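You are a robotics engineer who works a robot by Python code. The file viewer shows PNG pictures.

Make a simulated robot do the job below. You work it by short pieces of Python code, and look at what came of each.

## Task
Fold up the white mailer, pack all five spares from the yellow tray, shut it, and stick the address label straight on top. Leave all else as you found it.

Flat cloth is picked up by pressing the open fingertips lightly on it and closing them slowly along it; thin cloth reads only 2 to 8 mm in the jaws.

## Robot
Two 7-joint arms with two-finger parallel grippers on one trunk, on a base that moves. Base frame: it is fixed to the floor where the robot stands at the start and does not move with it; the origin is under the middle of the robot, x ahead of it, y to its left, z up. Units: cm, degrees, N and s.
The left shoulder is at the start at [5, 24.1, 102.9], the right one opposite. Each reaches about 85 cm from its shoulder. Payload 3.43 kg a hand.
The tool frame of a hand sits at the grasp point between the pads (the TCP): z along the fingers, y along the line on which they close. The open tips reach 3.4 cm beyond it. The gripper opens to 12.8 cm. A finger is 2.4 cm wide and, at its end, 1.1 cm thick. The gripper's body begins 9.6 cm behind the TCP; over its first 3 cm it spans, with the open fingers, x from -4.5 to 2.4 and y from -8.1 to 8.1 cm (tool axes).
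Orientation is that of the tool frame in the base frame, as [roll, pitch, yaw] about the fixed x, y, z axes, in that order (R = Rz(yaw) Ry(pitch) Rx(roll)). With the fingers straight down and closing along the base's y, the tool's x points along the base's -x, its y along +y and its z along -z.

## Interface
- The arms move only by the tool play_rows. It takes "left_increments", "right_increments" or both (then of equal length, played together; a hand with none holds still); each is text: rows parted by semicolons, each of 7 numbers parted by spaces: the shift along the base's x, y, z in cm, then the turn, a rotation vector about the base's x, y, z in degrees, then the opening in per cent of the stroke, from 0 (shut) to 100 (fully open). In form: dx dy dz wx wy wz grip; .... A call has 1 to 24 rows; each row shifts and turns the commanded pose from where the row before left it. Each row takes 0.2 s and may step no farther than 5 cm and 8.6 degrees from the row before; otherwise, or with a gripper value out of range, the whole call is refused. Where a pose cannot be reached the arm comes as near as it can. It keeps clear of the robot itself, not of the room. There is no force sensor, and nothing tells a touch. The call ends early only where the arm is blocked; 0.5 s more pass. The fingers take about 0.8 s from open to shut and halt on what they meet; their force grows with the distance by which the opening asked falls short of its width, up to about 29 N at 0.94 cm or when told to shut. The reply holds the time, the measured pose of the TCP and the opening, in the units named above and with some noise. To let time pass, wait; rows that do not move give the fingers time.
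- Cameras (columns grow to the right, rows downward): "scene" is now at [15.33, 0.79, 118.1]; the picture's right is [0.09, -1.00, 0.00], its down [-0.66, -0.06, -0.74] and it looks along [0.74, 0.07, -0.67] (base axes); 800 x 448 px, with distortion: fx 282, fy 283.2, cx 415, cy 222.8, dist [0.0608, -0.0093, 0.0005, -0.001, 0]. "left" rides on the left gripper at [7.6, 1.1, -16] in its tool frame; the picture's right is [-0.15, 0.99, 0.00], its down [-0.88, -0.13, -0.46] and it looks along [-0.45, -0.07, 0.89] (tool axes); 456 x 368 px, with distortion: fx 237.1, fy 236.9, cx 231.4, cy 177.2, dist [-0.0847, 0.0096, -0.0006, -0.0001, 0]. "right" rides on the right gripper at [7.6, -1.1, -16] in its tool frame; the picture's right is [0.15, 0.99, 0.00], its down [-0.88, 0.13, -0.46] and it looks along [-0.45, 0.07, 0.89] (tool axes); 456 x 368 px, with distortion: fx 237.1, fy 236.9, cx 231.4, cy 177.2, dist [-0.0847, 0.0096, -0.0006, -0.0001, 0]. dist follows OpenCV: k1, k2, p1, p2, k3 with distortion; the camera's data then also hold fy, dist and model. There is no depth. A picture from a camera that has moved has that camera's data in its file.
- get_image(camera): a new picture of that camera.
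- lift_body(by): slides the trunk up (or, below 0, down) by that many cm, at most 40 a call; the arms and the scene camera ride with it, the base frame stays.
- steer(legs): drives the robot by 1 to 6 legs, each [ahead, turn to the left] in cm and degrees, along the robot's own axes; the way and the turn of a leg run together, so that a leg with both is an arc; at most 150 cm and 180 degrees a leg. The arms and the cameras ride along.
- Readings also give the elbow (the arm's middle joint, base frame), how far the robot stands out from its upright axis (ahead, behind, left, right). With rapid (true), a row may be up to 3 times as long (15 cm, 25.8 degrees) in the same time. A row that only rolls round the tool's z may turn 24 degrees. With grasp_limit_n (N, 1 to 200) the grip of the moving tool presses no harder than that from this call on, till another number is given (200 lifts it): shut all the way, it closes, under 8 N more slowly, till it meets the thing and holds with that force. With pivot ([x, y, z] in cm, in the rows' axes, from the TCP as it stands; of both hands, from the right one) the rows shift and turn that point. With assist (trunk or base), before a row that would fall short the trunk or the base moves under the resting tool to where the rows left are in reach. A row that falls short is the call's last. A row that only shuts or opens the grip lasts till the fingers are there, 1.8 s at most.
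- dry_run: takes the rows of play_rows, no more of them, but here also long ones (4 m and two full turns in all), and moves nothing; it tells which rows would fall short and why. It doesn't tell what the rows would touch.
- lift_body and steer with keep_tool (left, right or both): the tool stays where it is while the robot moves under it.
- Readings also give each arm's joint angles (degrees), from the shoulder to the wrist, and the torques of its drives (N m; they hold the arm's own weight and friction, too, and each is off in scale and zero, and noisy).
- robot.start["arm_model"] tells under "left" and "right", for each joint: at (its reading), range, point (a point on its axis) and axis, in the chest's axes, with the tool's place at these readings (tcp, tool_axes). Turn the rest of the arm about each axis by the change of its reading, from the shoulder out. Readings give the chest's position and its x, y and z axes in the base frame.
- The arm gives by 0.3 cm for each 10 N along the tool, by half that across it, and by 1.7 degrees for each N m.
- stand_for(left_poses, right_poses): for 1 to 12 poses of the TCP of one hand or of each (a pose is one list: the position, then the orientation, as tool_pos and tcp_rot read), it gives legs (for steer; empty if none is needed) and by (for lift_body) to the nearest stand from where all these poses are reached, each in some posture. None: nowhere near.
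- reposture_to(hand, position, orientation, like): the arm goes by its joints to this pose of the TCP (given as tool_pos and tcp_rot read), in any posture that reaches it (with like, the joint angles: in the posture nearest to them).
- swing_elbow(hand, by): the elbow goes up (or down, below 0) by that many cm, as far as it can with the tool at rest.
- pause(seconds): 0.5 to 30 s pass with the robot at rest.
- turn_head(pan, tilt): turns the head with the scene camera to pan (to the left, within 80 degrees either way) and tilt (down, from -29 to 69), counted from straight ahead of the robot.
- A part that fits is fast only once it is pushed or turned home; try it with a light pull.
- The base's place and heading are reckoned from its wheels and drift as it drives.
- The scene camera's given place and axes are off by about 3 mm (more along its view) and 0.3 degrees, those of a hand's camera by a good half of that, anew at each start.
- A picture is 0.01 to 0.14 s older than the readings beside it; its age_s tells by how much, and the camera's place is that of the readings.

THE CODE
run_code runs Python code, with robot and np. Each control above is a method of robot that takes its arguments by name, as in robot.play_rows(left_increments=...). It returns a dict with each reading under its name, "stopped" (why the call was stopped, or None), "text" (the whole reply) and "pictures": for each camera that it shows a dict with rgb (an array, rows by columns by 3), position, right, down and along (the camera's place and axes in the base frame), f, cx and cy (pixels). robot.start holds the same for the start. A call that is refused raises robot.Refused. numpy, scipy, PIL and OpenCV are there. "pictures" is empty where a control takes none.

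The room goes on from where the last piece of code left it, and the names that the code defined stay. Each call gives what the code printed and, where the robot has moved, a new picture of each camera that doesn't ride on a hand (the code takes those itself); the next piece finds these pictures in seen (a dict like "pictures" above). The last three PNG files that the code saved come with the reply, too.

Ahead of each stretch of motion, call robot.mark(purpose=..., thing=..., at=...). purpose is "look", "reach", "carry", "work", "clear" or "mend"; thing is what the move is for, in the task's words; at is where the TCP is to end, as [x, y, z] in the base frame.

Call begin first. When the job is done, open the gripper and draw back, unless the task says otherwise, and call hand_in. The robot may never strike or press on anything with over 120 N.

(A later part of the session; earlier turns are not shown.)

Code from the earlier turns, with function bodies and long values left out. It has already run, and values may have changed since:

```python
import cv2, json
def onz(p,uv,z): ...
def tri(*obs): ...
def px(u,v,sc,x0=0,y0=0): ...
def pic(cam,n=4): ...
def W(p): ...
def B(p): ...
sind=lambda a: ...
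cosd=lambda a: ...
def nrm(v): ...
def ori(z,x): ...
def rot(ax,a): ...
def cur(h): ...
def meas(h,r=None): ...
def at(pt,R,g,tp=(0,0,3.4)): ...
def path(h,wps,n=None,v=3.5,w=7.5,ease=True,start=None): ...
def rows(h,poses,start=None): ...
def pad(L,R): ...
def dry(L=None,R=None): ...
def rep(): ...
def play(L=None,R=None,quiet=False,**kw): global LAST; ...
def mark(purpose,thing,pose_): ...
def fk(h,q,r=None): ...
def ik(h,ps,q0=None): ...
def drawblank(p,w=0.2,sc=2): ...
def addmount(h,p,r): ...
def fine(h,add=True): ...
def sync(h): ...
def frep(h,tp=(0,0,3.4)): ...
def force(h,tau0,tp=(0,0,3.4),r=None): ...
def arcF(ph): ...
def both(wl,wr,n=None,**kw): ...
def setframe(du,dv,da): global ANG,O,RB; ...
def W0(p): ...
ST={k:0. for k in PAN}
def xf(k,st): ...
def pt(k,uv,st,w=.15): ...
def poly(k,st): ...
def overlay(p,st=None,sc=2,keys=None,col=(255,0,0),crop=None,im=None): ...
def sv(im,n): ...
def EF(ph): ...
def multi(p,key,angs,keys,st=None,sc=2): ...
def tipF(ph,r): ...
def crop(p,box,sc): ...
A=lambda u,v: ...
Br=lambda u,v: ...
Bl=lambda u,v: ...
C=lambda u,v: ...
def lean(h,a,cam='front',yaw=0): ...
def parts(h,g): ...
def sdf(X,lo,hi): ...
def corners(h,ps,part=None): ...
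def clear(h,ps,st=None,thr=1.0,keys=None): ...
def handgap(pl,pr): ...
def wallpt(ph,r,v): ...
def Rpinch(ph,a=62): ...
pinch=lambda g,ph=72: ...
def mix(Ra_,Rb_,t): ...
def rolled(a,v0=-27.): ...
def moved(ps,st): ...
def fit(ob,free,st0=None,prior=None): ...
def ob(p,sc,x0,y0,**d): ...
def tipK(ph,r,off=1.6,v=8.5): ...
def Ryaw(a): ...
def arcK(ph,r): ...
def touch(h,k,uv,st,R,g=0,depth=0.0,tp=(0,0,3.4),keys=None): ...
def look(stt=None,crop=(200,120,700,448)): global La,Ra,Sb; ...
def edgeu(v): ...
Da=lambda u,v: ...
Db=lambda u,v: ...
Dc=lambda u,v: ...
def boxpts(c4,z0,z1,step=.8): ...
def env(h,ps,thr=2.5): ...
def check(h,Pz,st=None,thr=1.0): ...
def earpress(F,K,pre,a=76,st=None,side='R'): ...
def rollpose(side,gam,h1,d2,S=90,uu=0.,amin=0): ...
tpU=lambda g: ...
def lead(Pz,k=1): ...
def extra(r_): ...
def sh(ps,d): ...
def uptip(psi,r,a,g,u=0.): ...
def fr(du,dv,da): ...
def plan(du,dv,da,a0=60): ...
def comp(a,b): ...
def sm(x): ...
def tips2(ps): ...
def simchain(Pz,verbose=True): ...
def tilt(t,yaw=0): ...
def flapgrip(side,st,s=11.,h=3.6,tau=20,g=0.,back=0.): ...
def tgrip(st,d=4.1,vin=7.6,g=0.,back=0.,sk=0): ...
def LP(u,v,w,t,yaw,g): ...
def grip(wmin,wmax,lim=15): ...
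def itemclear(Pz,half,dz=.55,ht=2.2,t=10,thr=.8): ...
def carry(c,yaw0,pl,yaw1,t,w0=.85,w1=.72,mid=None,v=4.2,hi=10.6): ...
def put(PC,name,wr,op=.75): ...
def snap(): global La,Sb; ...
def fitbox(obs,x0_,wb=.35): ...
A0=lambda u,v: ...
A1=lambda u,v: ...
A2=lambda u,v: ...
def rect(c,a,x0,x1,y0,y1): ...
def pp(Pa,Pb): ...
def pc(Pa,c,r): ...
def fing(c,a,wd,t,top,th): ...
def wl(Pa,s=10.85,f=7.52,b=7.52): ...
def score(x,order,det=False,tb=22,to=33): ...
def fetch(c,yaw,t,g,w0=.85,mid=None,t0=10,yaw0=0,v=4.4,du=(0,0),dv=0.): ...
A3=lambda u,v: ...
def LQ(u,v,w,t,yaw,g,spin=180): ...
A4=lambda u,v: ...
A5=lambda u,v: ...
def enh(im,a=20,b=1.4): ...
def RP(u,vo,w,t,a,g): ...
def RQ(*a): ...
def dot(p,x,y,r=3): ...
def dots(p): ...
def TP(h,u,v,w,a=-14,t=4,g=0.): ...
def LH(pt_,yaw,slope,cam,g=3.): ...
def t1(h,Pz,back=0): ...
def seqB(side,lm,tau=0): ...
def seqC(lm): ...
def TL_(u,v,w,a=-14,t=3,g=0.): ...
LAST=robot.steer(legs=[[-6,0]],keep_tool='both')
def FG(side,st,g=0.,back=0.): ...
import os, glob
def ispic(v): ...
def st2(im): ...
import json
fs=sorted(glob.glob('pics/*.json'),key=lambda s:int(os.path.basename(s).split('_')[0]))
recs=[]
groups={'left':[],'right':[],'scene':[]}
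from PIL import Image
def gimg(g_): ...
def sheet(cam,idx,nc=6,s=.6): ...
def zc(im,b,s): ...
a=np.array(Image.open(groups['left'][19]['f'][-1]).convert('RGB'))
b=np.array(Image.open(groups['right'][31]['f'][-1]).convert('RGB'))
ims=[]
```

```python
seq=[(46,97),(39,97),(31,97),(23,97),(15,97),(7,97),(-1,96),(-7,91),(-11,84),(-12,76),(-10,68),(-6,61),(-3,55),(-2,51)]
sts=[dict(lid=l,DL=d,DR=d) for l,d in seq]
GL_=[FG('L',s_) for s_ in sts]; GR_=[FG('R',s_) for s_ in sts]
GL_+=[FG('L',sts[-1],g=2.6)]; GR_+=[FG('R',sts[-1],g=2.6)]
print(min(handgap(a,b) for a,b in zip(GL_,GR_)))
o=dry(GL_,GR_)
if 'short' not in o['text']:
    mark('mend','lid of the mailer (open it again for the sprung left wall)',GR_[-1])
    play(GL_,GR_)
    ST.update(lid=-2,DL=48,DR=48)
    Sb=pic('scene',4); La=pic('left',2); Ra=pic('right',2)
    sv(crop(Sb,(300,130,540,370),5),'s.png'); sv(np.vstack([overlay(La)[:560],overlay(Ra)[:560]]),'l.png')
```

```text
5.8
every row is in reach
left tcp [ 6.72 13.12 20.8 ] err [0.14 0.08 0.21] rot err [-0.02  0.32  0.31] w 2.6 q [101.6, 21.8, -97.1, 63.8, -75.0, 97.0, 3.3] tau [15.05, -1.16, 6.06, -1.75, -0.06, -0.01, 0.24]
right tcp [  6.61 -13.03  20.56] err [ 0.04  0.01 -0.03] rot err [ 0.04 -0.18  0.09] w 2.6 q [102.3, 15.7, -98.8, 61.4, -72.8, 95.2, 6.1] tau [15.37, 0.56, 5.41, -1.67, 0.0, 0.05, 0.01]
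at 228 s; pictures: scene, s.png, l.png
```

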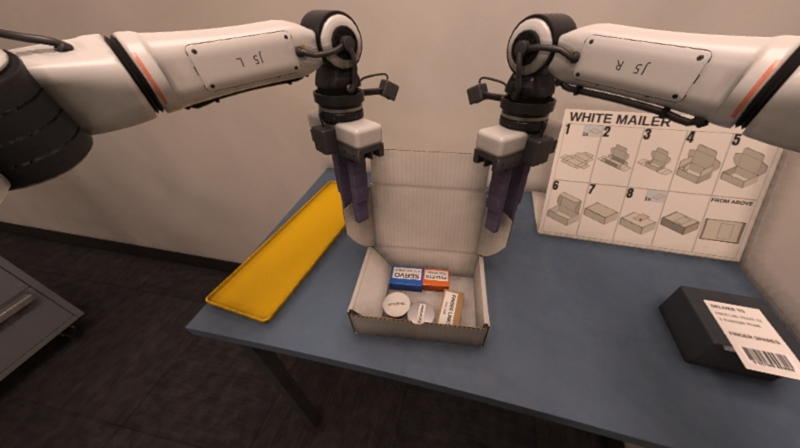

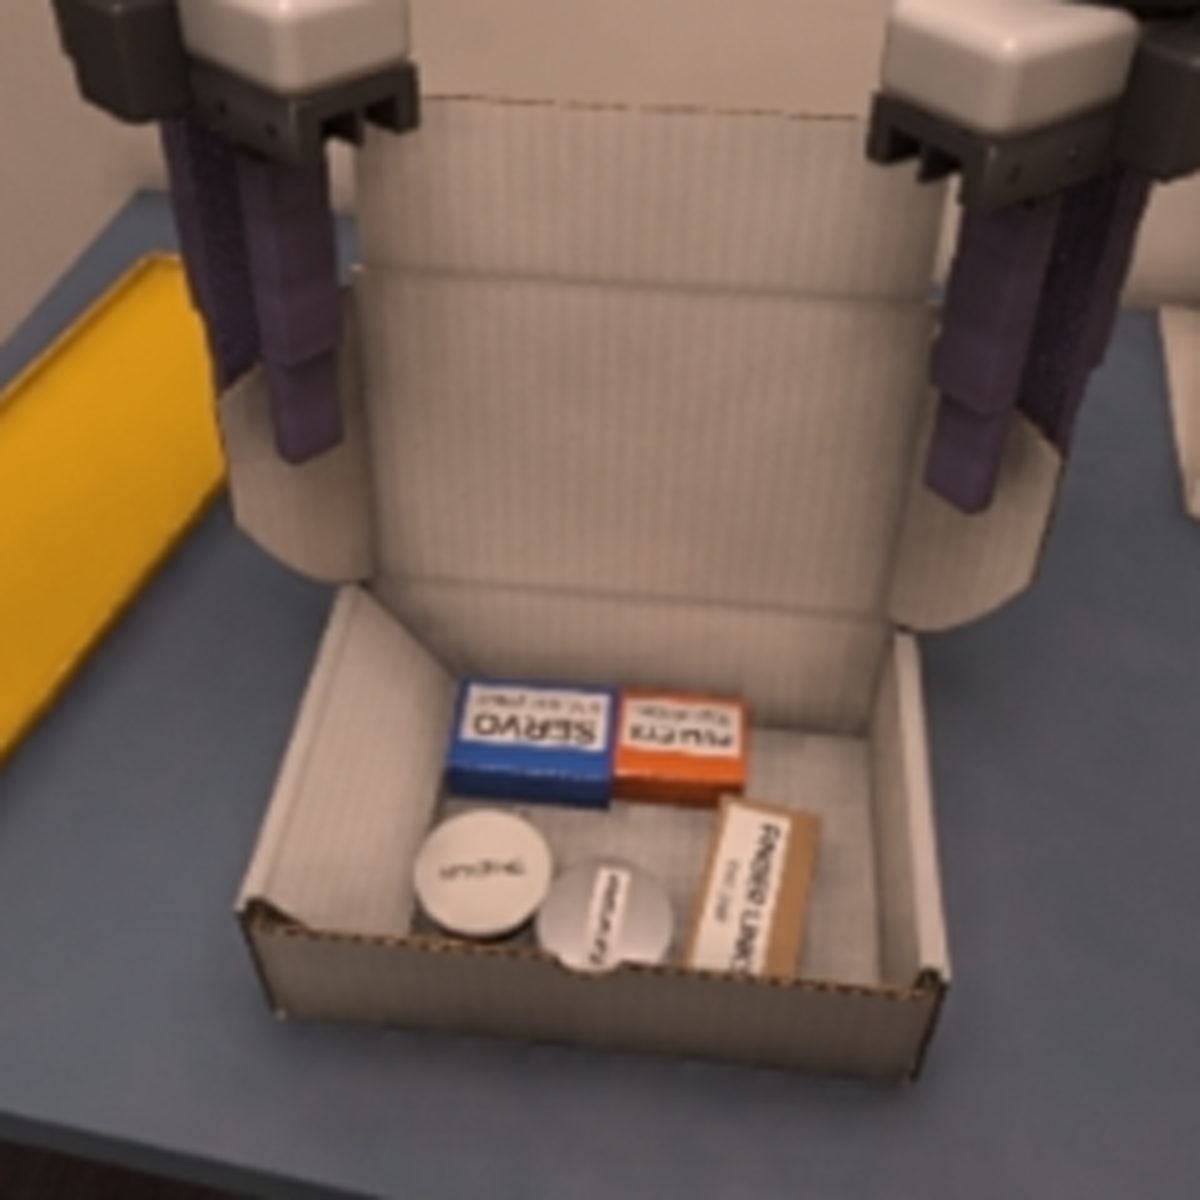

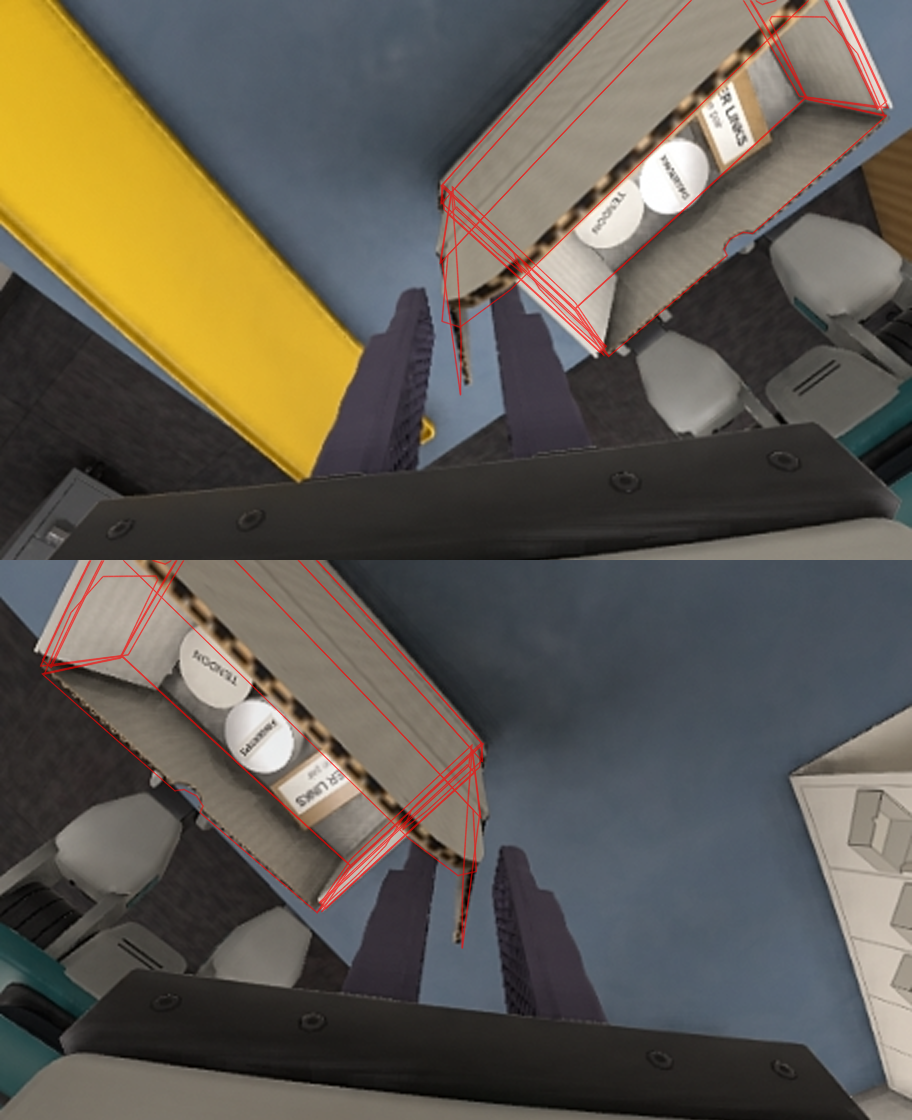

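```python
o1=ob(Sb,5,300,130,fL=(252,925),fR=(941,995),notch=(590,972),cFR=(912,1078),shL=(355,268),shR=(935,305),dLf=(222,397),dRf=(1061,458),nL=(375,577),nR=(890,618))
o2=ob(La,2,0,0,dLf=(466,384),fL=(607,355),fR=(887,116),notch=(735,234))+ob(Ra,2,0,-280,dRf=(458,943),fR=(319,911),fL=(43,668),notch=(194,796))
d_,st_=fit(o1+o2,['du','dv','da','F','K','lid','DL','DR'])
X_,e=tri((La,px(616,273,2)),(Ra,px(159,687,2,0,-280))); print('IL front foot corner',B(X_),e)
for nm,uv,w in[('spool top centre',(484,872),2.9),('spool left',(415,872),2.9),('blue FL top',(447,765),2.5),('blue BL top',(463,678),2.5),('tin',(606,922),2.5)]:
    print(nm,B(onz(Sb,px(*uv,5,300,130),78+w)))
X_,e=tri((Sb,px(484,872,5,300,130)),(Ra,px(216,668,2,0,-280))); print('spool',B(X_),e)
```

```text
{'du': -0.07, 'dv': 0.03, 'da': -0.46, 'F': 84.97, 'K': 85.86, 'lid': -3.2, 'DL': 52.46, 'DR': 51.94} res cm [0.31 0.23 0.25 0.07 0.09 0.35 0.06 0.31 0.37 0.24 0.23 0.11 0.17 0.63
 0.28 0.27 0.25 0.19]
IL front foot corner [-6.03  7.12  2.83] [0.15, 0.15]
spool top centre [-2.72  4.92  2.9 ]
spool left [-2.96  7.6   2.9 ]
blue FL top [2.39 7.24 2.5 ]
blue BL top [7.05 7.29 2.5 ]
tin [-4.18  0.03  2.5 ]
spool [-2.14  5.03  1.95] [0.02, 0.02]
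at 228 s; pictures: none, as the robot has not moved
```

```python
setframe(-.07,.03,-.46); ST.update(F=85,K=86,lid=-3.2,DL=52,DR=52)
def SQ(u,v,w,t,g,h='left'):   # cam-top hand tilted t forward, jaws across the side wall
    return at((u,v,w),tilt(t)@rot((0,0,1),180),g)
def PRS(u,v,w,a,t=0,roll=0,h='right'):  # closed fingers leaning toward the far wall, camera under
    return at((u,v,w),rot((0,1,0),-t)@lean(h,a,'under')@rot((0,0,1),roll),0.)
print(SQ(0,0,0,35,1)[1].round(2),PRS(0,0,0,25)[1].round(2))
for (u0,w0,t) in [(-2.3,2.4,35),(-1.5,2.6,42),(-1.,3,48),(-0.3,2.4,48)]:
    l_=SQ(u0,11.35,w0,t,.8); c_={k:v for k,v in clear('left',l_,thr=1.2).items() if k.split(':')[-1] in('F','K','lid','T','DL','bodylow','tiplow')}
    print((u0,w0,t),c_,t1('left',[l_])[:60])
    for (u,a,tt) in [(1,20,0),(1,28,0),(2,20,0),(2,28,0),(1.5,35,0)]:
        r_=PRS(u,11,7.7,a,tt); print('    ',(u,a,tt),handgap(l_,r_),{k:v for k,v in clear('right',r_,thr=2).items() if k.split(':')[-1] in('F','K','lid','T','DL','DR')})
print(t1('right',[PRS(1.5,11,7.7,28)]))
```

```text
[[ 0.82  0.    0.57]
 [ 0.   -1.    0.  ]
 [ 0.57  0.   -0.82]] [[ 0.   -1.    0.  ]
 [-0.91  0.    0.42]
 [-0.42  0.   -0.91]]
(-2.3, 2.4, 35) {'f+:F': 0.83, 'f-:F': 0.85} every row is in reach
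     (1, 20, 0) -0.5 {'body:lid': 1.79, 'body:DL': 1.19}
     (1, 28, 0) 0.4 {'body:lid': 1.66}
     (2, 20, 0) -0.3 {'body:lid': 0.81, 'body:T': 1.19, 'body:DL': 0.56}
     (2, 28, 0) 0.8 {'body:lid': 0.68, 'body:T': 1.19}
     (1.5, 35, 0) 2.1 {'body:lid': 1.05, 'body:T': 1.69}
(-1.5, 2.6, 42) {'f+:F': 0.63, 'f-:F': 0.66} every row is in reach
     (1, 20, 0) 0.4 {'body:lid': 1.79, 'body:DL': 1.19}
     (1, 28, 0) 0.8 {'body:lid': 1.66}
     (2, 20, 0) 1.4 {'body:lid': 0.81, 'body:T': 1.19, 'body:DL': 0.56}
     (2, 28, 0) 1.6 {'body:lid': 0.68, 'body:T': 1.19}
     (1.5, 35, 0) 2.6 {'body:lid': 1.05, 'body:T': 1.69}
(-1.0, 3, 48) {'f+:F': 0.4, 'f-:F': 0.44} every row is in reach
     (1, 20, 0) 2.0 {'body:lid': 1.79, 'body:DL': 1.19}
     (1, 28, 0) 2.1 {'body:lid': 1.66}
     (2, 20, 0) 3.0 {'body:lid': 0.81, 'body:T': 1.19, 'body:DL': 0.56}
     (2, 28, 0) 3.1 {'body:lid': 0.68, 'body:T': 1.19}
     (1.5, 35, 0) 2.7 {'body:lid': 1.05, 'body:T': 1.69}
(-0.3, 2.4, 48) {'f+:F': 0.43, 'f-:F': 0.46} every row is in reach
     (1, 20, 0) 1.3 {'body:lid': 1.79, 'body:DL': 1.19}
     (1, 28, 0) 1.4 {'body:lid': 1.66}
     (2, 20, 0) 2.3 {'body:lid': 0.81, 'body:T': 1.19, 'body:DL': 0.56}
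     (2, 28, 0) 2.4 {'body:lid': 0.68, 'body:T': 1.19}
     (1.5, 35, 0) 2.7 {'body:lid': 1.05, 'body:T': 1.69}
every row is in reach
at 228 s; pictures: scene
```

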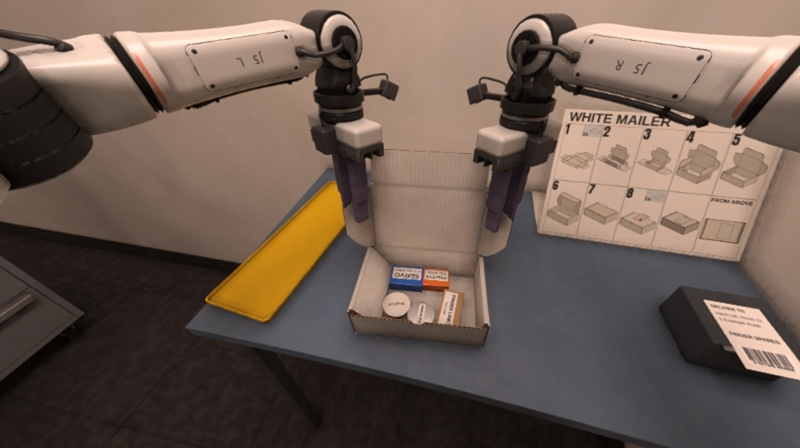

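```python
res_=[]
for (u0,w0,t) in [(-1.6,2.5,38),(-1.0,2.6,42)]:
    l_=SQ(u0,11.35,w0,t,.8)
    for u in (1.,2.,3.):
        for a in (20,27,33):
            for tt in (-4,0,5):
                for roll in (-40,-25,0,25,40):
                    r_=PRS(u,11,7.7,a,tt,roll); c_=clear('right',r_,thr=9,keys=['lid','T','DL','DR']); m_=min([v for k,v in c_.items() if ':' in k])
                    g_=handgap(l_,r_); res_.append((min(g_,m_+.5),g_,m_,(u0,w0,t),(u,a,tt,roll)))
res_.sort(reverse=True)
for r in res_[:20]: print(r)
```

```text
(2.4, 2.4, 2.61, (-1.0, 2.6, 42), (1.0, 27, 5, -25))
(2.4, 2.4, 2.48, (-1.0, 2.6, 42), (1.0, 33, 5, -25))
(2.12, 2.9, 1.62, (-1.0, 2.6, 42), (2.0, 27, 5, -25))
(2.12, 2.6, 1.62, (-1.6, 2.5, 38), (2.0, 27, 5, -25))
(2.1, 2.1, 2.61, (-1.6, 2.5, 38), (1.0, 27, 5, -25))
(2.06, 2.2, 1.56, (-1.0, 2.6, 42), (1.0, 27, 5, -40))
(2.0, 2.0, 1.51, (-1.0, 2.6, 42), (2.0, 33, 5, 0))
(1.99, 3.2, 1.49, (-1.0, 2.6, 42), (2.0, 33, 5, -25))
(1.99, 2.6, 1.49, (-1.6, 2.5, 38), (2.0, 33, 5, -25))
(1.98, 2.8, 1.48, (-1.0, 2.6, 42), (1.0, 27, 0, -25))
(1.98, 2.5, 1.48, (-1.6, 2.5, 38), (1.0, 27, 0, -25))
(1.91, 3.0, 1.41, (-1.6, 2.5, 38), (1.0, 33, 0, -25))
(1.91, 2.8, 1.41, (-1.0, 2.6, 42), (1.0, 33, 0, -25))
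(1.8, 1.8, 2.48, (-1.6, 2.5, 38), (1.0, 33, 5, -25))
(1.8, 1.8, 1.58, (-1.0, 2.6, 42), (1.0, 33, 0, 0))
(1.8, 1.8, 1.51, (-1.6, 2.5, 38), (2.0, 33, 5, 0))
(1.74, 2.2, 1.24, (-1.0, 2.6, 42), (1.0, 33, 5, -40))
(1.74, 1.8, 1.24, (-1.6, 2.5, 38), (1.0, 33, 5, -40))
(1.6, 1.6, 2.49, (-1.0, 2.6, 42), (1.0, 33, 5, 0))
(1.6, 1.6, 1.56, (-1.6, 2.5, 38), (1.0, 27, 5, -40))
at 228 s; pictures: none, as the robot has not moved
```

```python
tl=lambda h:(cur(h)[0]+cur(h)[1]@[0,0,3.4])
print(tl('left'),tl('right'))
Lc,Rc0=cur('left'),cur('right')
ehL=xf('DL',ST)[0]@[0,1,0]; ehR=xf('DR',ST)[0]@[0,-1,0]
sq0=SQ(-1.3,10.15,4.2,40,4.3)
wl_=[sh(Lc,ehL*2.2),at(tl('left')+ehL*4.8,mix(Lc[1],sq0[1],.06),2.8),at((-3,13.5,15),mix(Lc[1],sq0[1],.5),3.8),at((-5,10.4,10.3),mix(Lc[1],sq0[1],.93),4.3),SQ(-3.2,10.15,7,40,4.3),sq0]
pr0=PRS(1.5,10.9,7.9,27,5,-25); hv=sh(pr0,-pr0[1][:,2]*2.2)
wr_=[sh(Rc0,ehR*2.2),at(tl('right')+ehR*4.8,mix(Rc0[1],hv[1],.05),2.6),at((-2,-11,17),mix(Rc0[1],hv[1],.3),1.5),at((-1.5,-3,15),mix(Rc0[1],hv[1],.65),0.),at((0.3,5,12.3),mix(Rc0[1],hv[1],.95),0.),hv]
PL_=path('left',wl_); PR_=path('right',wr_); print(len(PL_),len(PR_))
PR_=path('right',wr_,n=max(len(PR_),len(PL_)+3))
stw=dict(IL=60)
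check('left',PL_,stw,thr=.6); check('right',PR_,stw,thr=1.0)
a_,b_=pad(PL_,PR_); print([handgap(x,y) for x,y in zip(a_,b_)]); dry(PL_,PR_)
```

```text
[ 6.18 13.06 17.21] [  6.39 -13.02  17.21]
12 17
left 9 {'f-:SL': 0.56, 'f-:PL': 0.58}
left 10 {'f-:SL': 0.48, 'f-:PL': 0.5}
left 11 {'f-:SL': 0.48, 'f-:PL': 0.5, 'f+:IL': 0.55}
[11.1, 16.7, 18.1, 17.0, 15.5, 13.8, 12.4, 11.9, 10.9, 10.2, 8.2, 6.7, 6.2, 5.2, 4.1, 3.1, 2.2]
every row is in reach
at 228 s; pictures: scene
```

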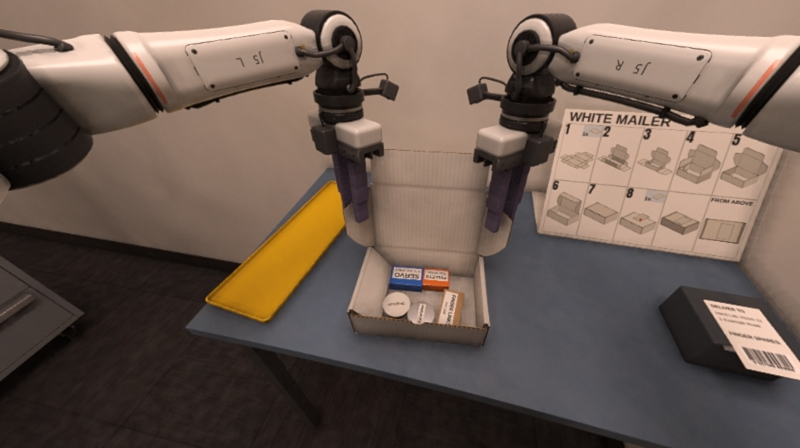

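```python
sq0=SQ(-1.3,10.35,4.2,40,4.8)
wl_=[sh(Lc,ehL*2.2),at(tl('left')+ehL*4.8,mix(Lc[1],sq0[1],.06),3.),at((-3,13.5,15),mix(Lc[1],sq0[1],.5),4.4),at((-5,10.6,10.3),mix(Lc[1],sq0[1],.93),4.8),SQ(-3.2,10.35,7,40,4.8),sq0]
PL_=path('left',wl_,n=14); check('left',PL_,stw,thr=.45)
mark('mend','left inner wall of the mailer',sq0)
play(PL_,PR_)
frep('left'); frep('right')
Sb=pic('scene',2); La=pic('left',3); Ra=pic('right',3)
sv(np.vstack([overlay(La,stw,3,crop=(60,0,400,230)),overlay(Ra,stw,3,crop=(60,0,400,230))]),'l.png'); sv(crop(Ra,(100,20,360,200),5),'r.png')
```

```text
left tcp [-3.37 10.34  7.11] err [ 0.11 -0.01  0.31] rot err [-0.08  0.1  -0.17] w 4.8 q [88.7, 36.6, -114.8, 129.5, -148.3, 79.2, 106.4] tau [10.49, 0.03, 5.64, 0.85, -0.83, 0.08, 0.2]
right tcp [ 1.13  8.43 12.79] err [ 0.06  0.07 -0.08] rot err [0.02 0.36 0.02] w 0.02 q [98.5, 8.5, -107.2, 80.8, -72.3, 49.1, 130.8] tau [14.52, 0.12, 6.29, -2.01, -0.07, -0.57, 0.0]
left pt [-1.17 10.51  4.38] err [0.13 0.16 0.18] roterr [-0.09 -0.03 -0.19] w 4.8 tau [10.49, 0.03, 5.64, 0.85, -0.83, 0.08]
right pt [1.34 9.75 9.88] err [ 0.01 -0.15  0.02] roterr [0.   0.3  0.06] w 0.02 tau [14.52, 0.12, 6.29, -2.01, -0.07, -0.57]
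at 232 s; pictures: scene, l.png, r.png
```

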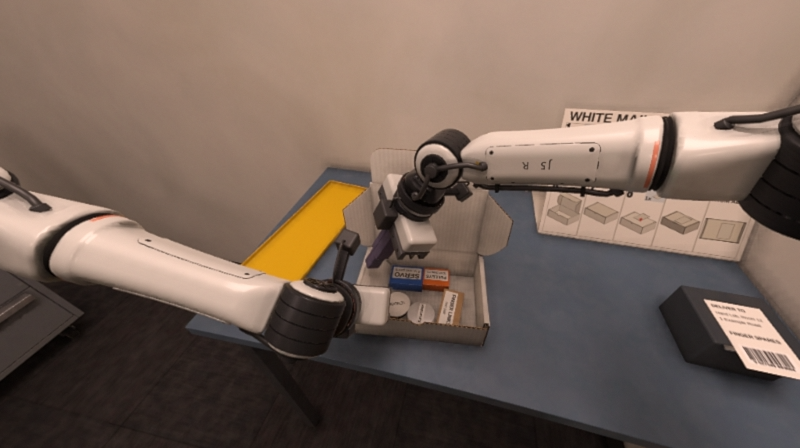

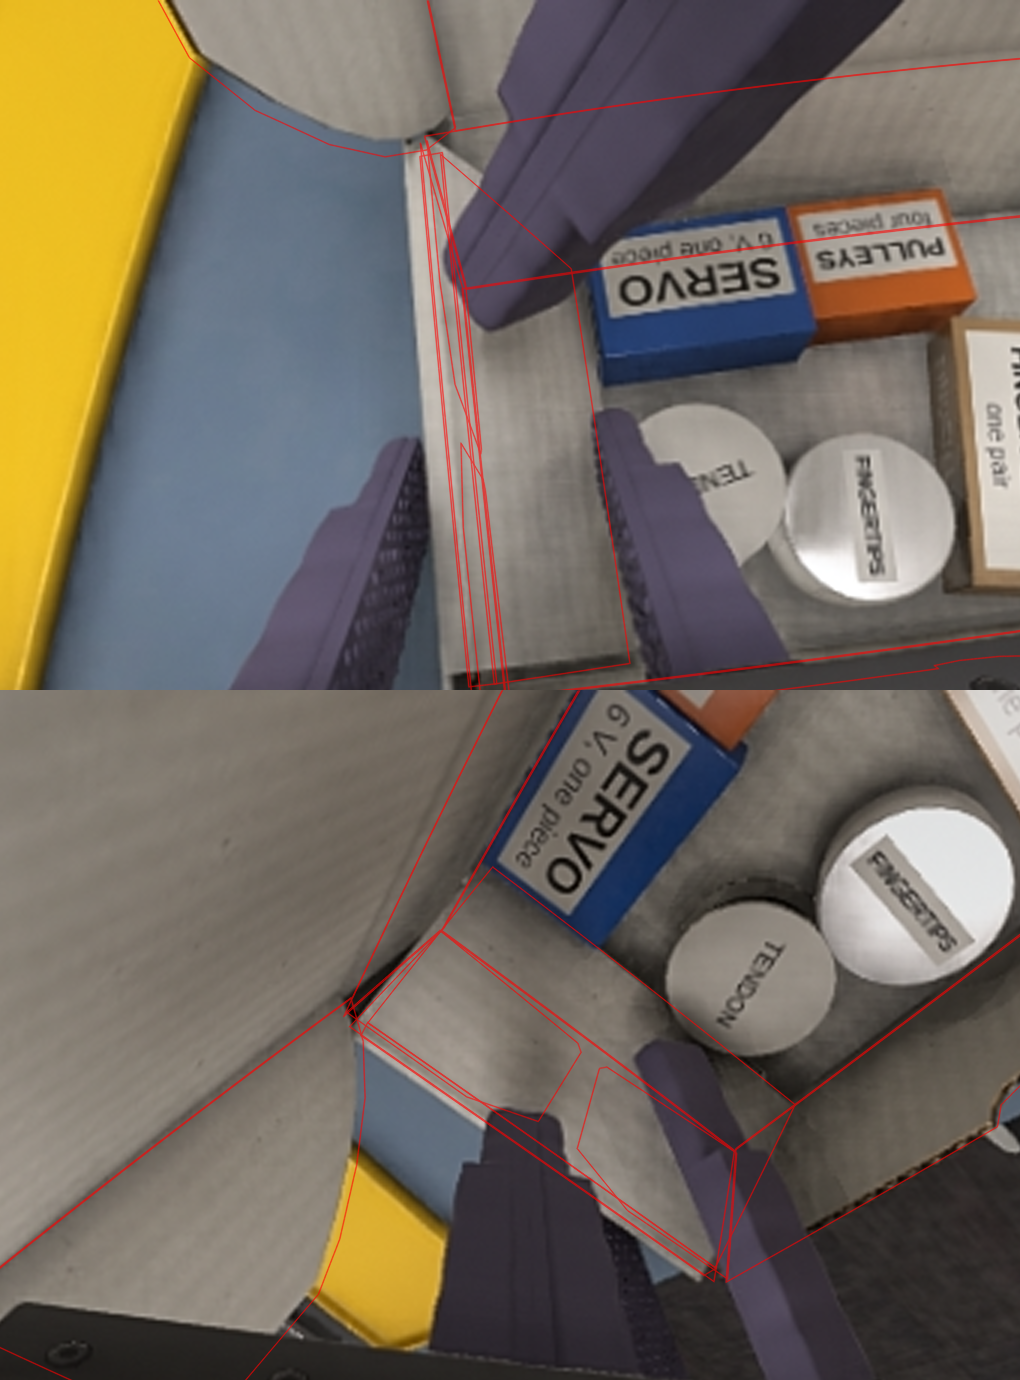

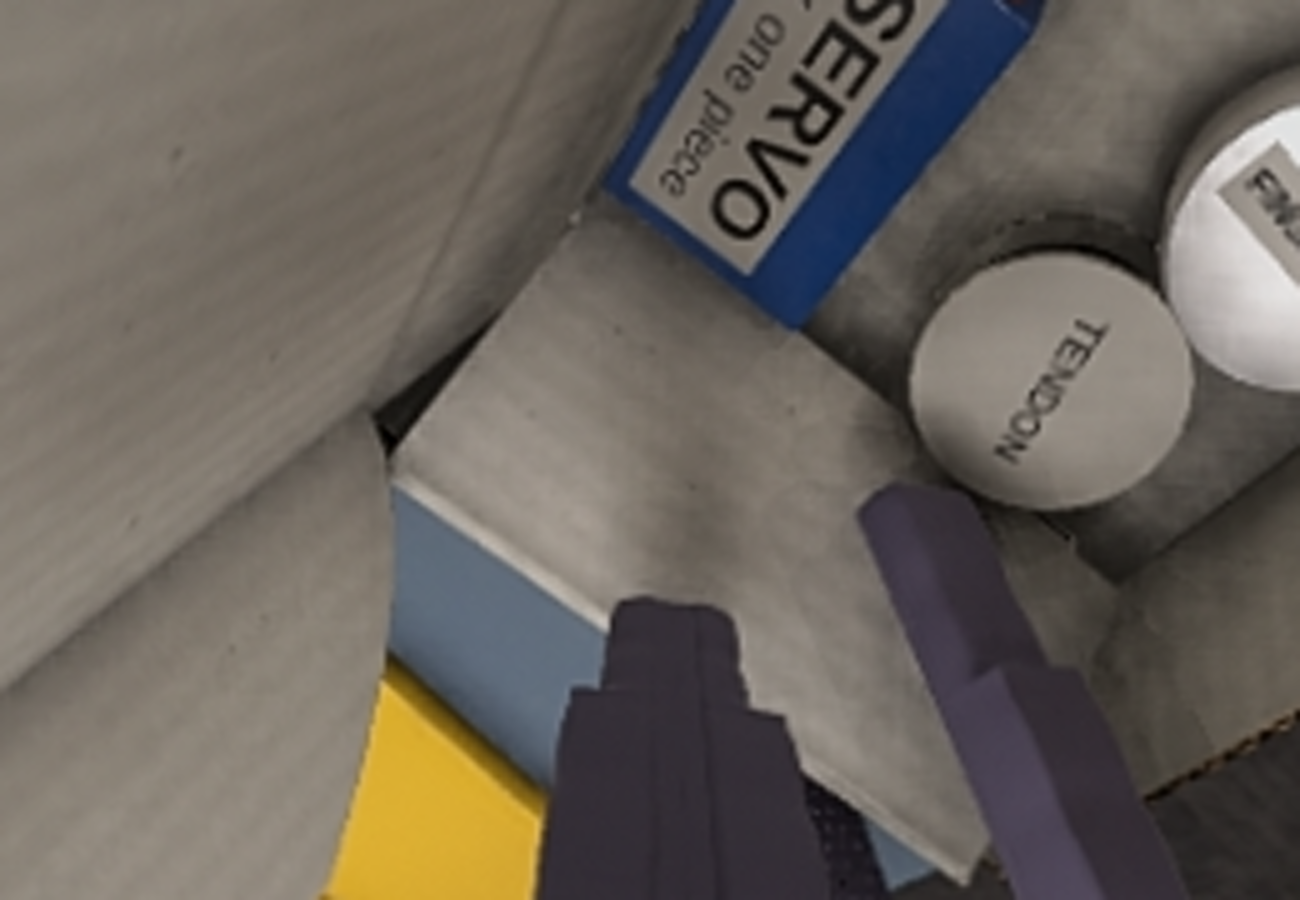

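```python
PL_=[SQ(-1.4,v_,4.05,40,g_) for v_,g_ in[(10.25,3.9),(10.3,3.0),(10.5,2.1),(10.8,1.3),(11.08,.2),(11.2,.2),(11.2,.2)]]
mark('mend','left inner wall of the mailer',PL_[-1])
play(L=PL_)
frep('left'); tauL0=np.array(LAST['left_joint torques']); tauR0=np.array(LAST['right_joint torques'])
Lm0=pic('left',4); Rm0=pic('right',6)
sv(crop(Lm0,(130,20,400,250),4),'l.png'); sv(enh(crop(Rm0,(160,50,340,200),7),30,1.7),'r.png')
```

```text
left tcp [-3.55 11.21  7.01] err [0.04 0.01 0.36] rot err [-0.   -0.2  -0.21] w 0.87 q [88.5, 38.1, -115.2, 130.1, -149.3, 78.7, 105.9] tau [9.18, 0.34, 4.29, 0.6, -0.51, 0.66, 0.23]
right tcp [ 1.12  8.26 12.94] err [ 0.06 -0.09  0.07] rot err [-0.06  0.1  -0.06] w 0.02 q [98.5, 8.6, -107.2, 81.0, -72.4, 49.0, 130.8] tau [13.98, 0.05, 6.6, -1.55, 0.09, -0.49, -0.01]
left pt [-1.28 11.14  4.44] err [ 0.12 -0.06  0.39] roterr [ 0.   -0.16 -0.15] w 0.87 tau [9.18, 0.34, 4.29, 0.6, -0.51, 0.66]
at 234 s; pictures: scene, l.png, r.png
```

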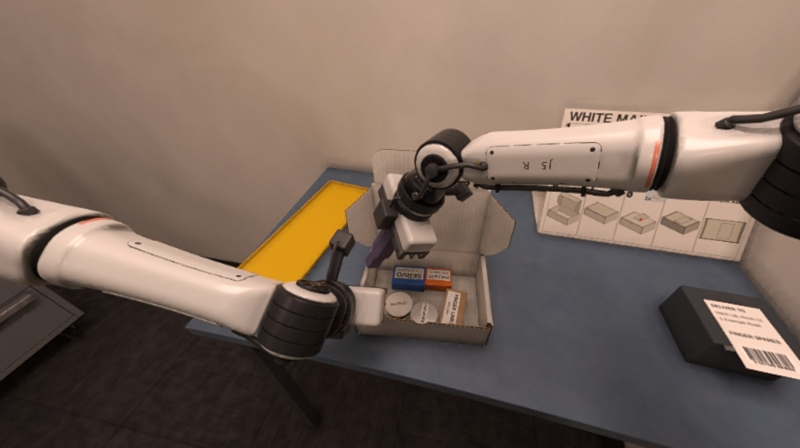

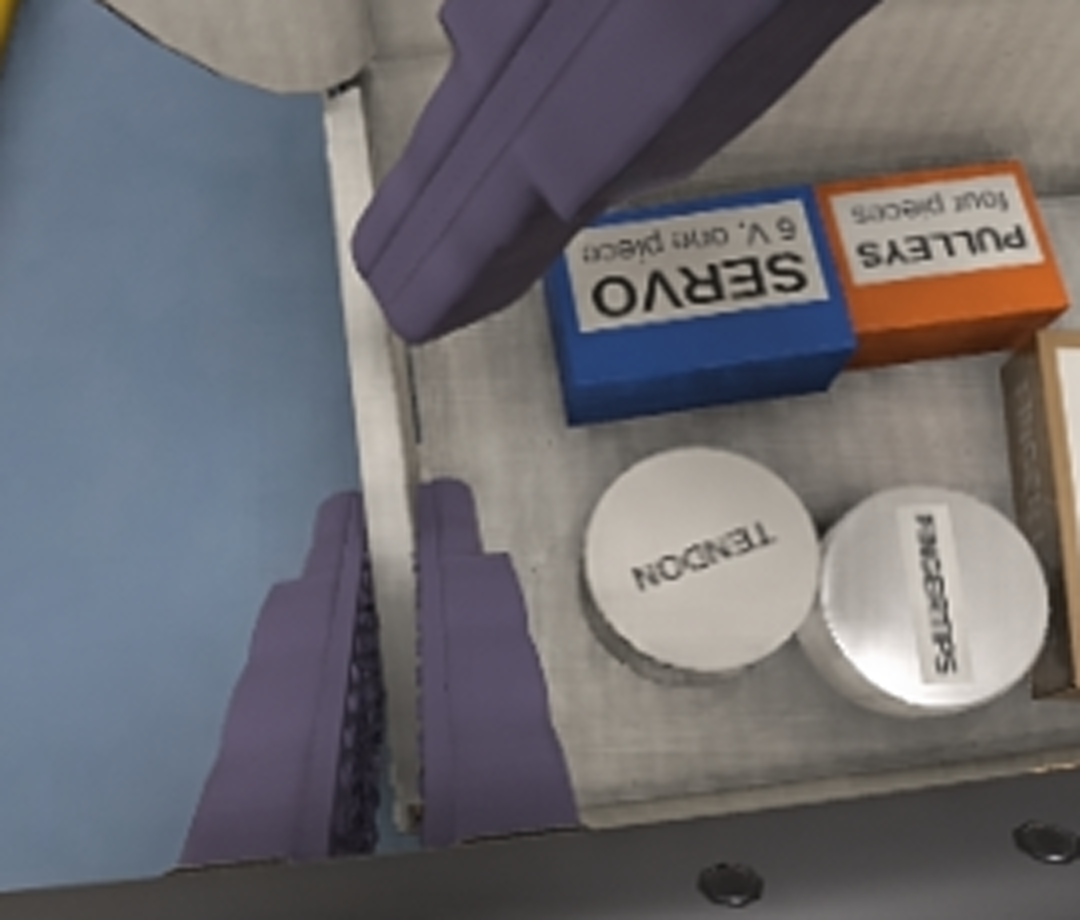

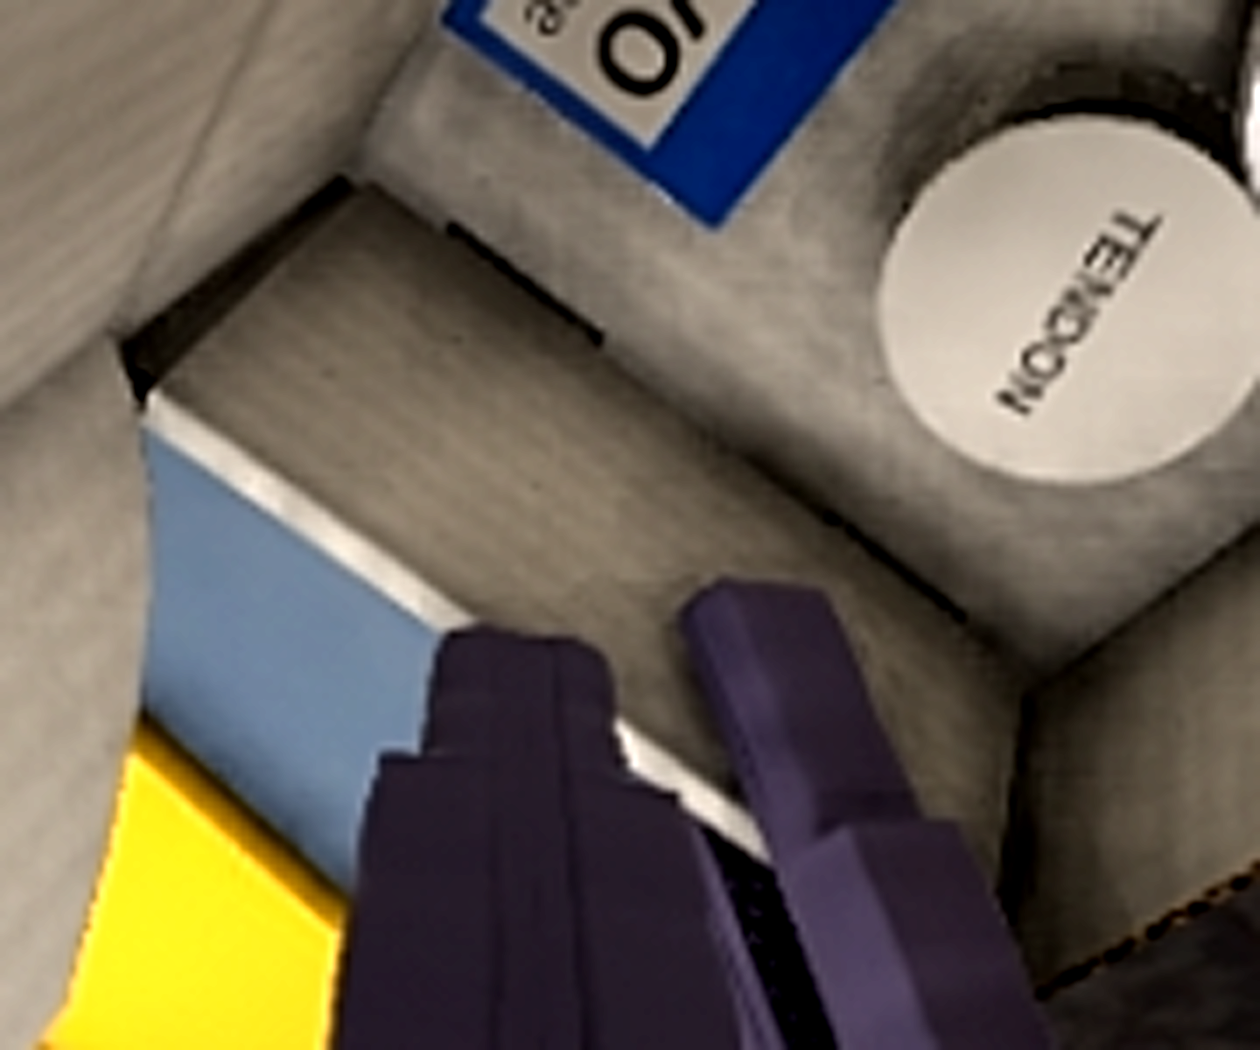

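```python
PL_=[SQ(-1.4,11.25,w_,40,.2) for w_ in(3.7,3.2,2.7,2.35)]
zR=pr0[1][:,2]; pr0=PRS(1.5,10.85,7.9,27,5,-25)
PR_=[sh(pr0,-zR*d) for d in(1.8,1.2,.6,.25)]
check('left',PL_,thr=.5) if False else print([ {k:v for k,v in clear('left',p_,thr=1.2,keys=['F']).items()} for p_ in PL_],[handgap(a,b) for a,b in zip(PL_,PR_)])
mark('mend','left inner wall of the mailer',PR_[-1])
play(PL_,PR_)
frep('left'); frep('right'); print('FL',force('left',tauL0)); tauR0=np.array(LAST['right_joint torques'])
Lm1=pic('left',4); Rm1=pic('right',6)
sv(crop(Lm1,(130,20,400,250),4),'l.png'); sv(enh(crop(Rm1,(160,40,350,200),7),30,1.7),'r.png')
```

```text
[{}, {}, {'f+:F': 1.05, 'f-:F': 1.05}, {'f+:F': 0.82, 'f-:F': 0.82}] [2.9, 2.8, 2.6, 2.4]
left tcp [-3.53 11.06  6.78] err [ 0.06 -0.19  1.83] rot err [ 0.07 -0.9  -0.14] w 0.88 q [87.5, 38.0, -115.1, 129.7, -150.8, 79.0, 106.1] tau [-2.1, -0.5, -4.9, -1.17, 2.68, -1.26, 0.36]
right tcp [ 1.1   9.14 11.04] err [-0.12 -0.06 -0.1 ] rot err [-0.02  0.02  0.  ] w 0.02 q [96.3, 6.5, -108.0, 78.2, -73.3, 47.7, 130.2] tau [14.08, -0.02, 6.4, -1.79, 0.09, -0.44, -0.05]
left pt [-1.29 11.17  4.13] err [ 0.11 -0.08  1.78] roterr [ 0.1  -0.88 -0.2 ] w 0.88 tau [-2.1, -0.5, -4.9, -1.17, 2.68, -1.26]
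right pt [ 1.44 10.74  7.99] err [-0.04  0.01 -0.13] roterr [-0.07  0.02  0.02] w 0.02 tau [14.08, -0.02, 6.4, -1.79, 0.09, -0.44]
FL [-6.17  3.41 30.65]
at 236 s; pictures: scene, l.png, r.png
```

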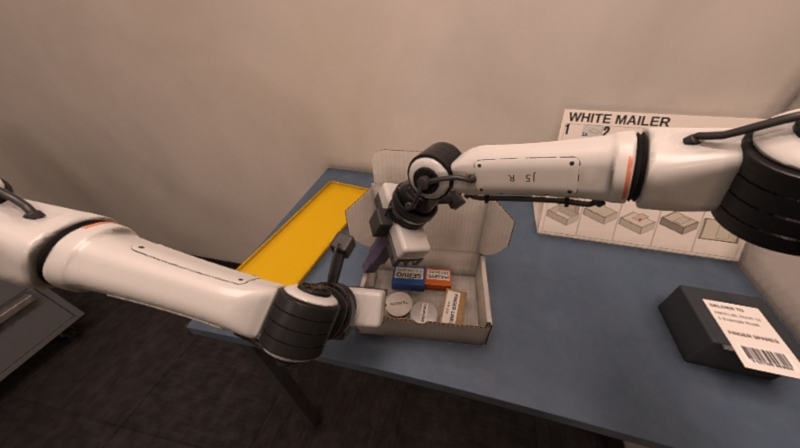

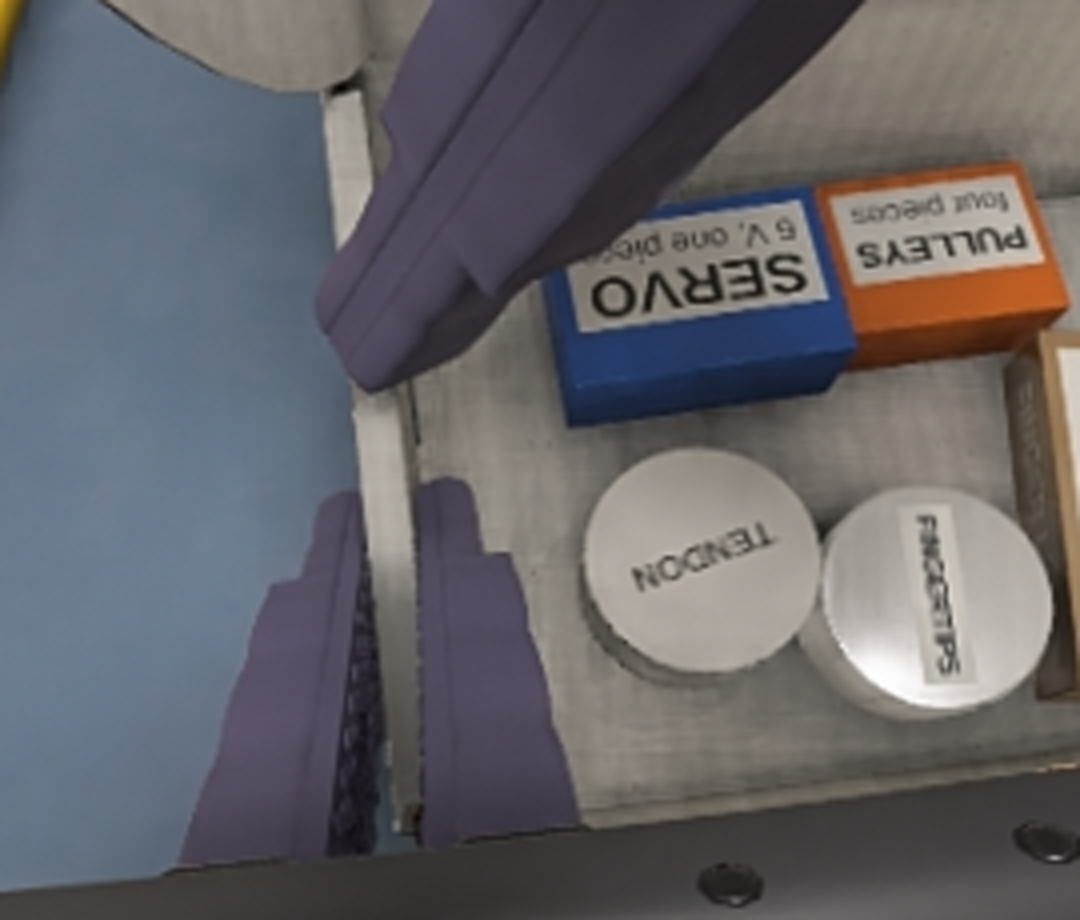

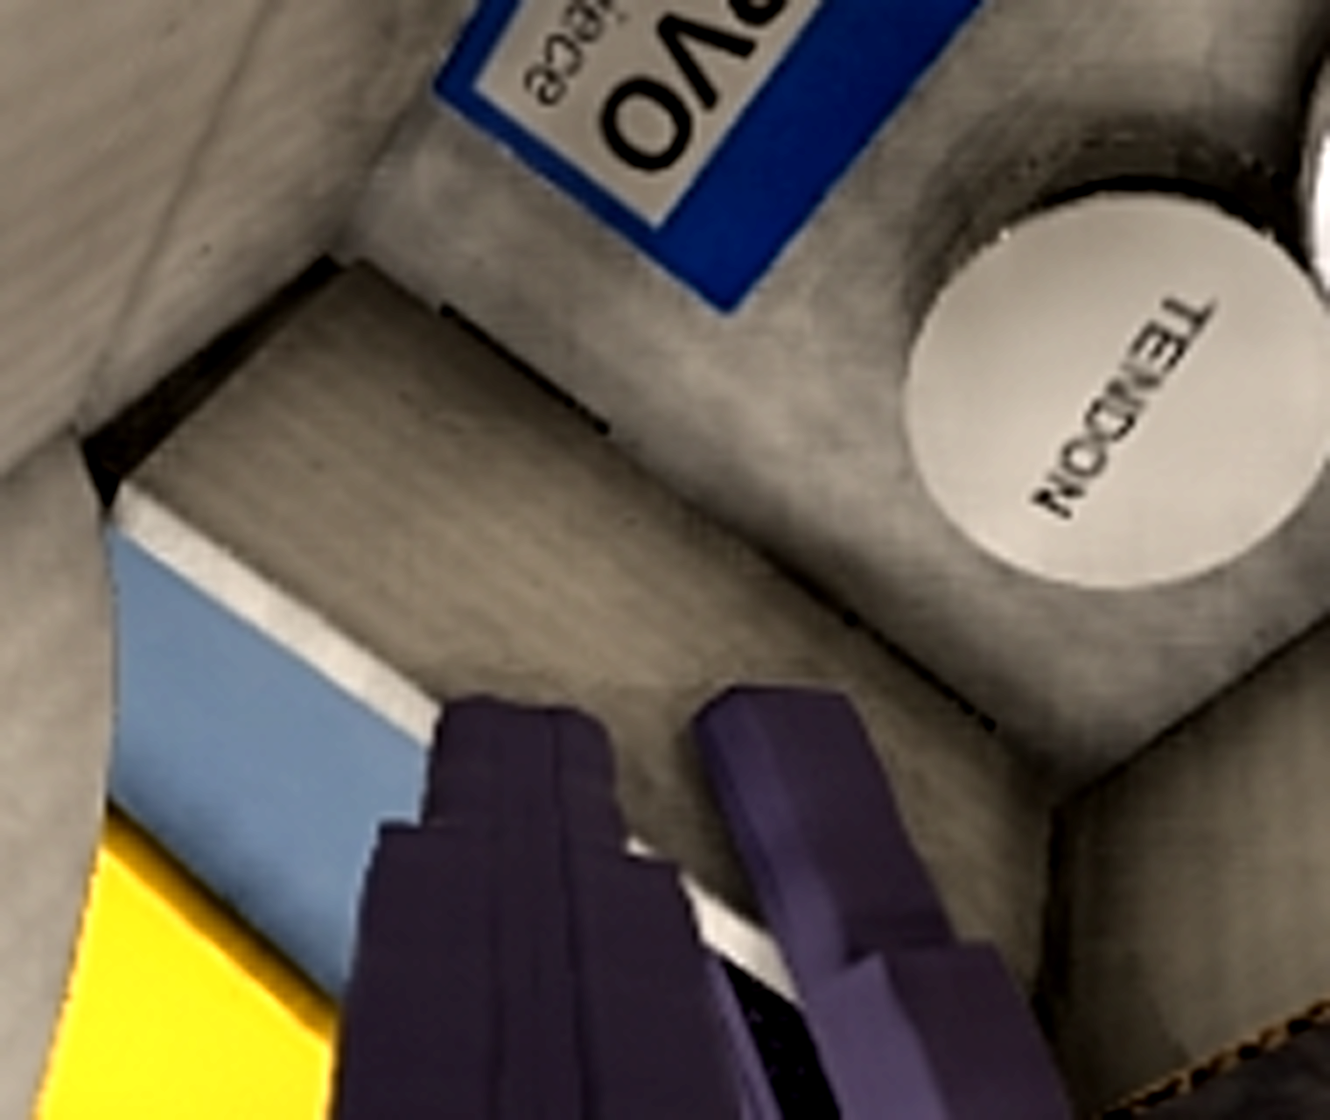

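```python
dn=nrm([0,.22,-1.])
PR_=[sh(pr0,dn*d) for d in(.2,.7,1.2,1.6,1.9,1.9)]
PL_=[SQ(-1.4,11.25,2.35,40,g_) for g_ in(.2,.2,.53,.53,.53,.53)]
print([handgap(a,sh(pr0,dn*.4)) for a in PL_[:1]])
mark('mend','left inner wall of the mailer (press its top home)',PR_[-1])
play(PL_,PR_)
frep('left'); frep('right'); print('FL',force('left',tauL0),'FR',force('right',tauR0))
Lm2=pic('left',4); Rm2=pic('right',6)
sv(crop(Lm2,(130,20,400,250),4),'l.png'); sv(enh(crop(Rm2,(160,40,350,200),7),30,1.7),'r.png')
```

```text
[2.5]
left tcp [-3.31 11.17  6.12] err [ 0.28 -0.08  1.17] rot err [-0.23 -0.8  -0.2 ] w 0.94 q [86.8, 38.5, -115.8, 129.3, -152.1, 77.9, 106.3] tau [2.58, -2.3, -0.06, 0.2, 1.59, -1.06, 0.14]
right tcp [ 1.22  9.38 10.56] err [-0.02 -0.34  1.5 ] rot err [ 0.69 -0.01  0.15] w 0.02 q [95.2, 6.1, -108.0, 77.4, -73.5, 47.0, 129.6] tau [4.73, -2.68, -0.82, -1.71, -0.86, -0.5, -0.07]
left pt [-1.26 11.24  3.53] err [ 0.14 -0.01  1.18] roterr [-0.28 -0.9  -0.21] w 0.94 tau [2.58, -2.3, -0.06, 0.2, 1.59, -1.06]
right pt [ 1.56 10.85  7.5 ] err [ 0.06 -0.41  1.45] roterr [ 0.63 -0.07  0.18] w 0.02 tau [4.73, -2.68, -0.82, -1.71, -0.86, -0.5]
FL [-2.58  4.96 17.51] FR [ -6.61 -10.68  25.09]
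at 237 s; pictures: scene, l.png, r.png
```

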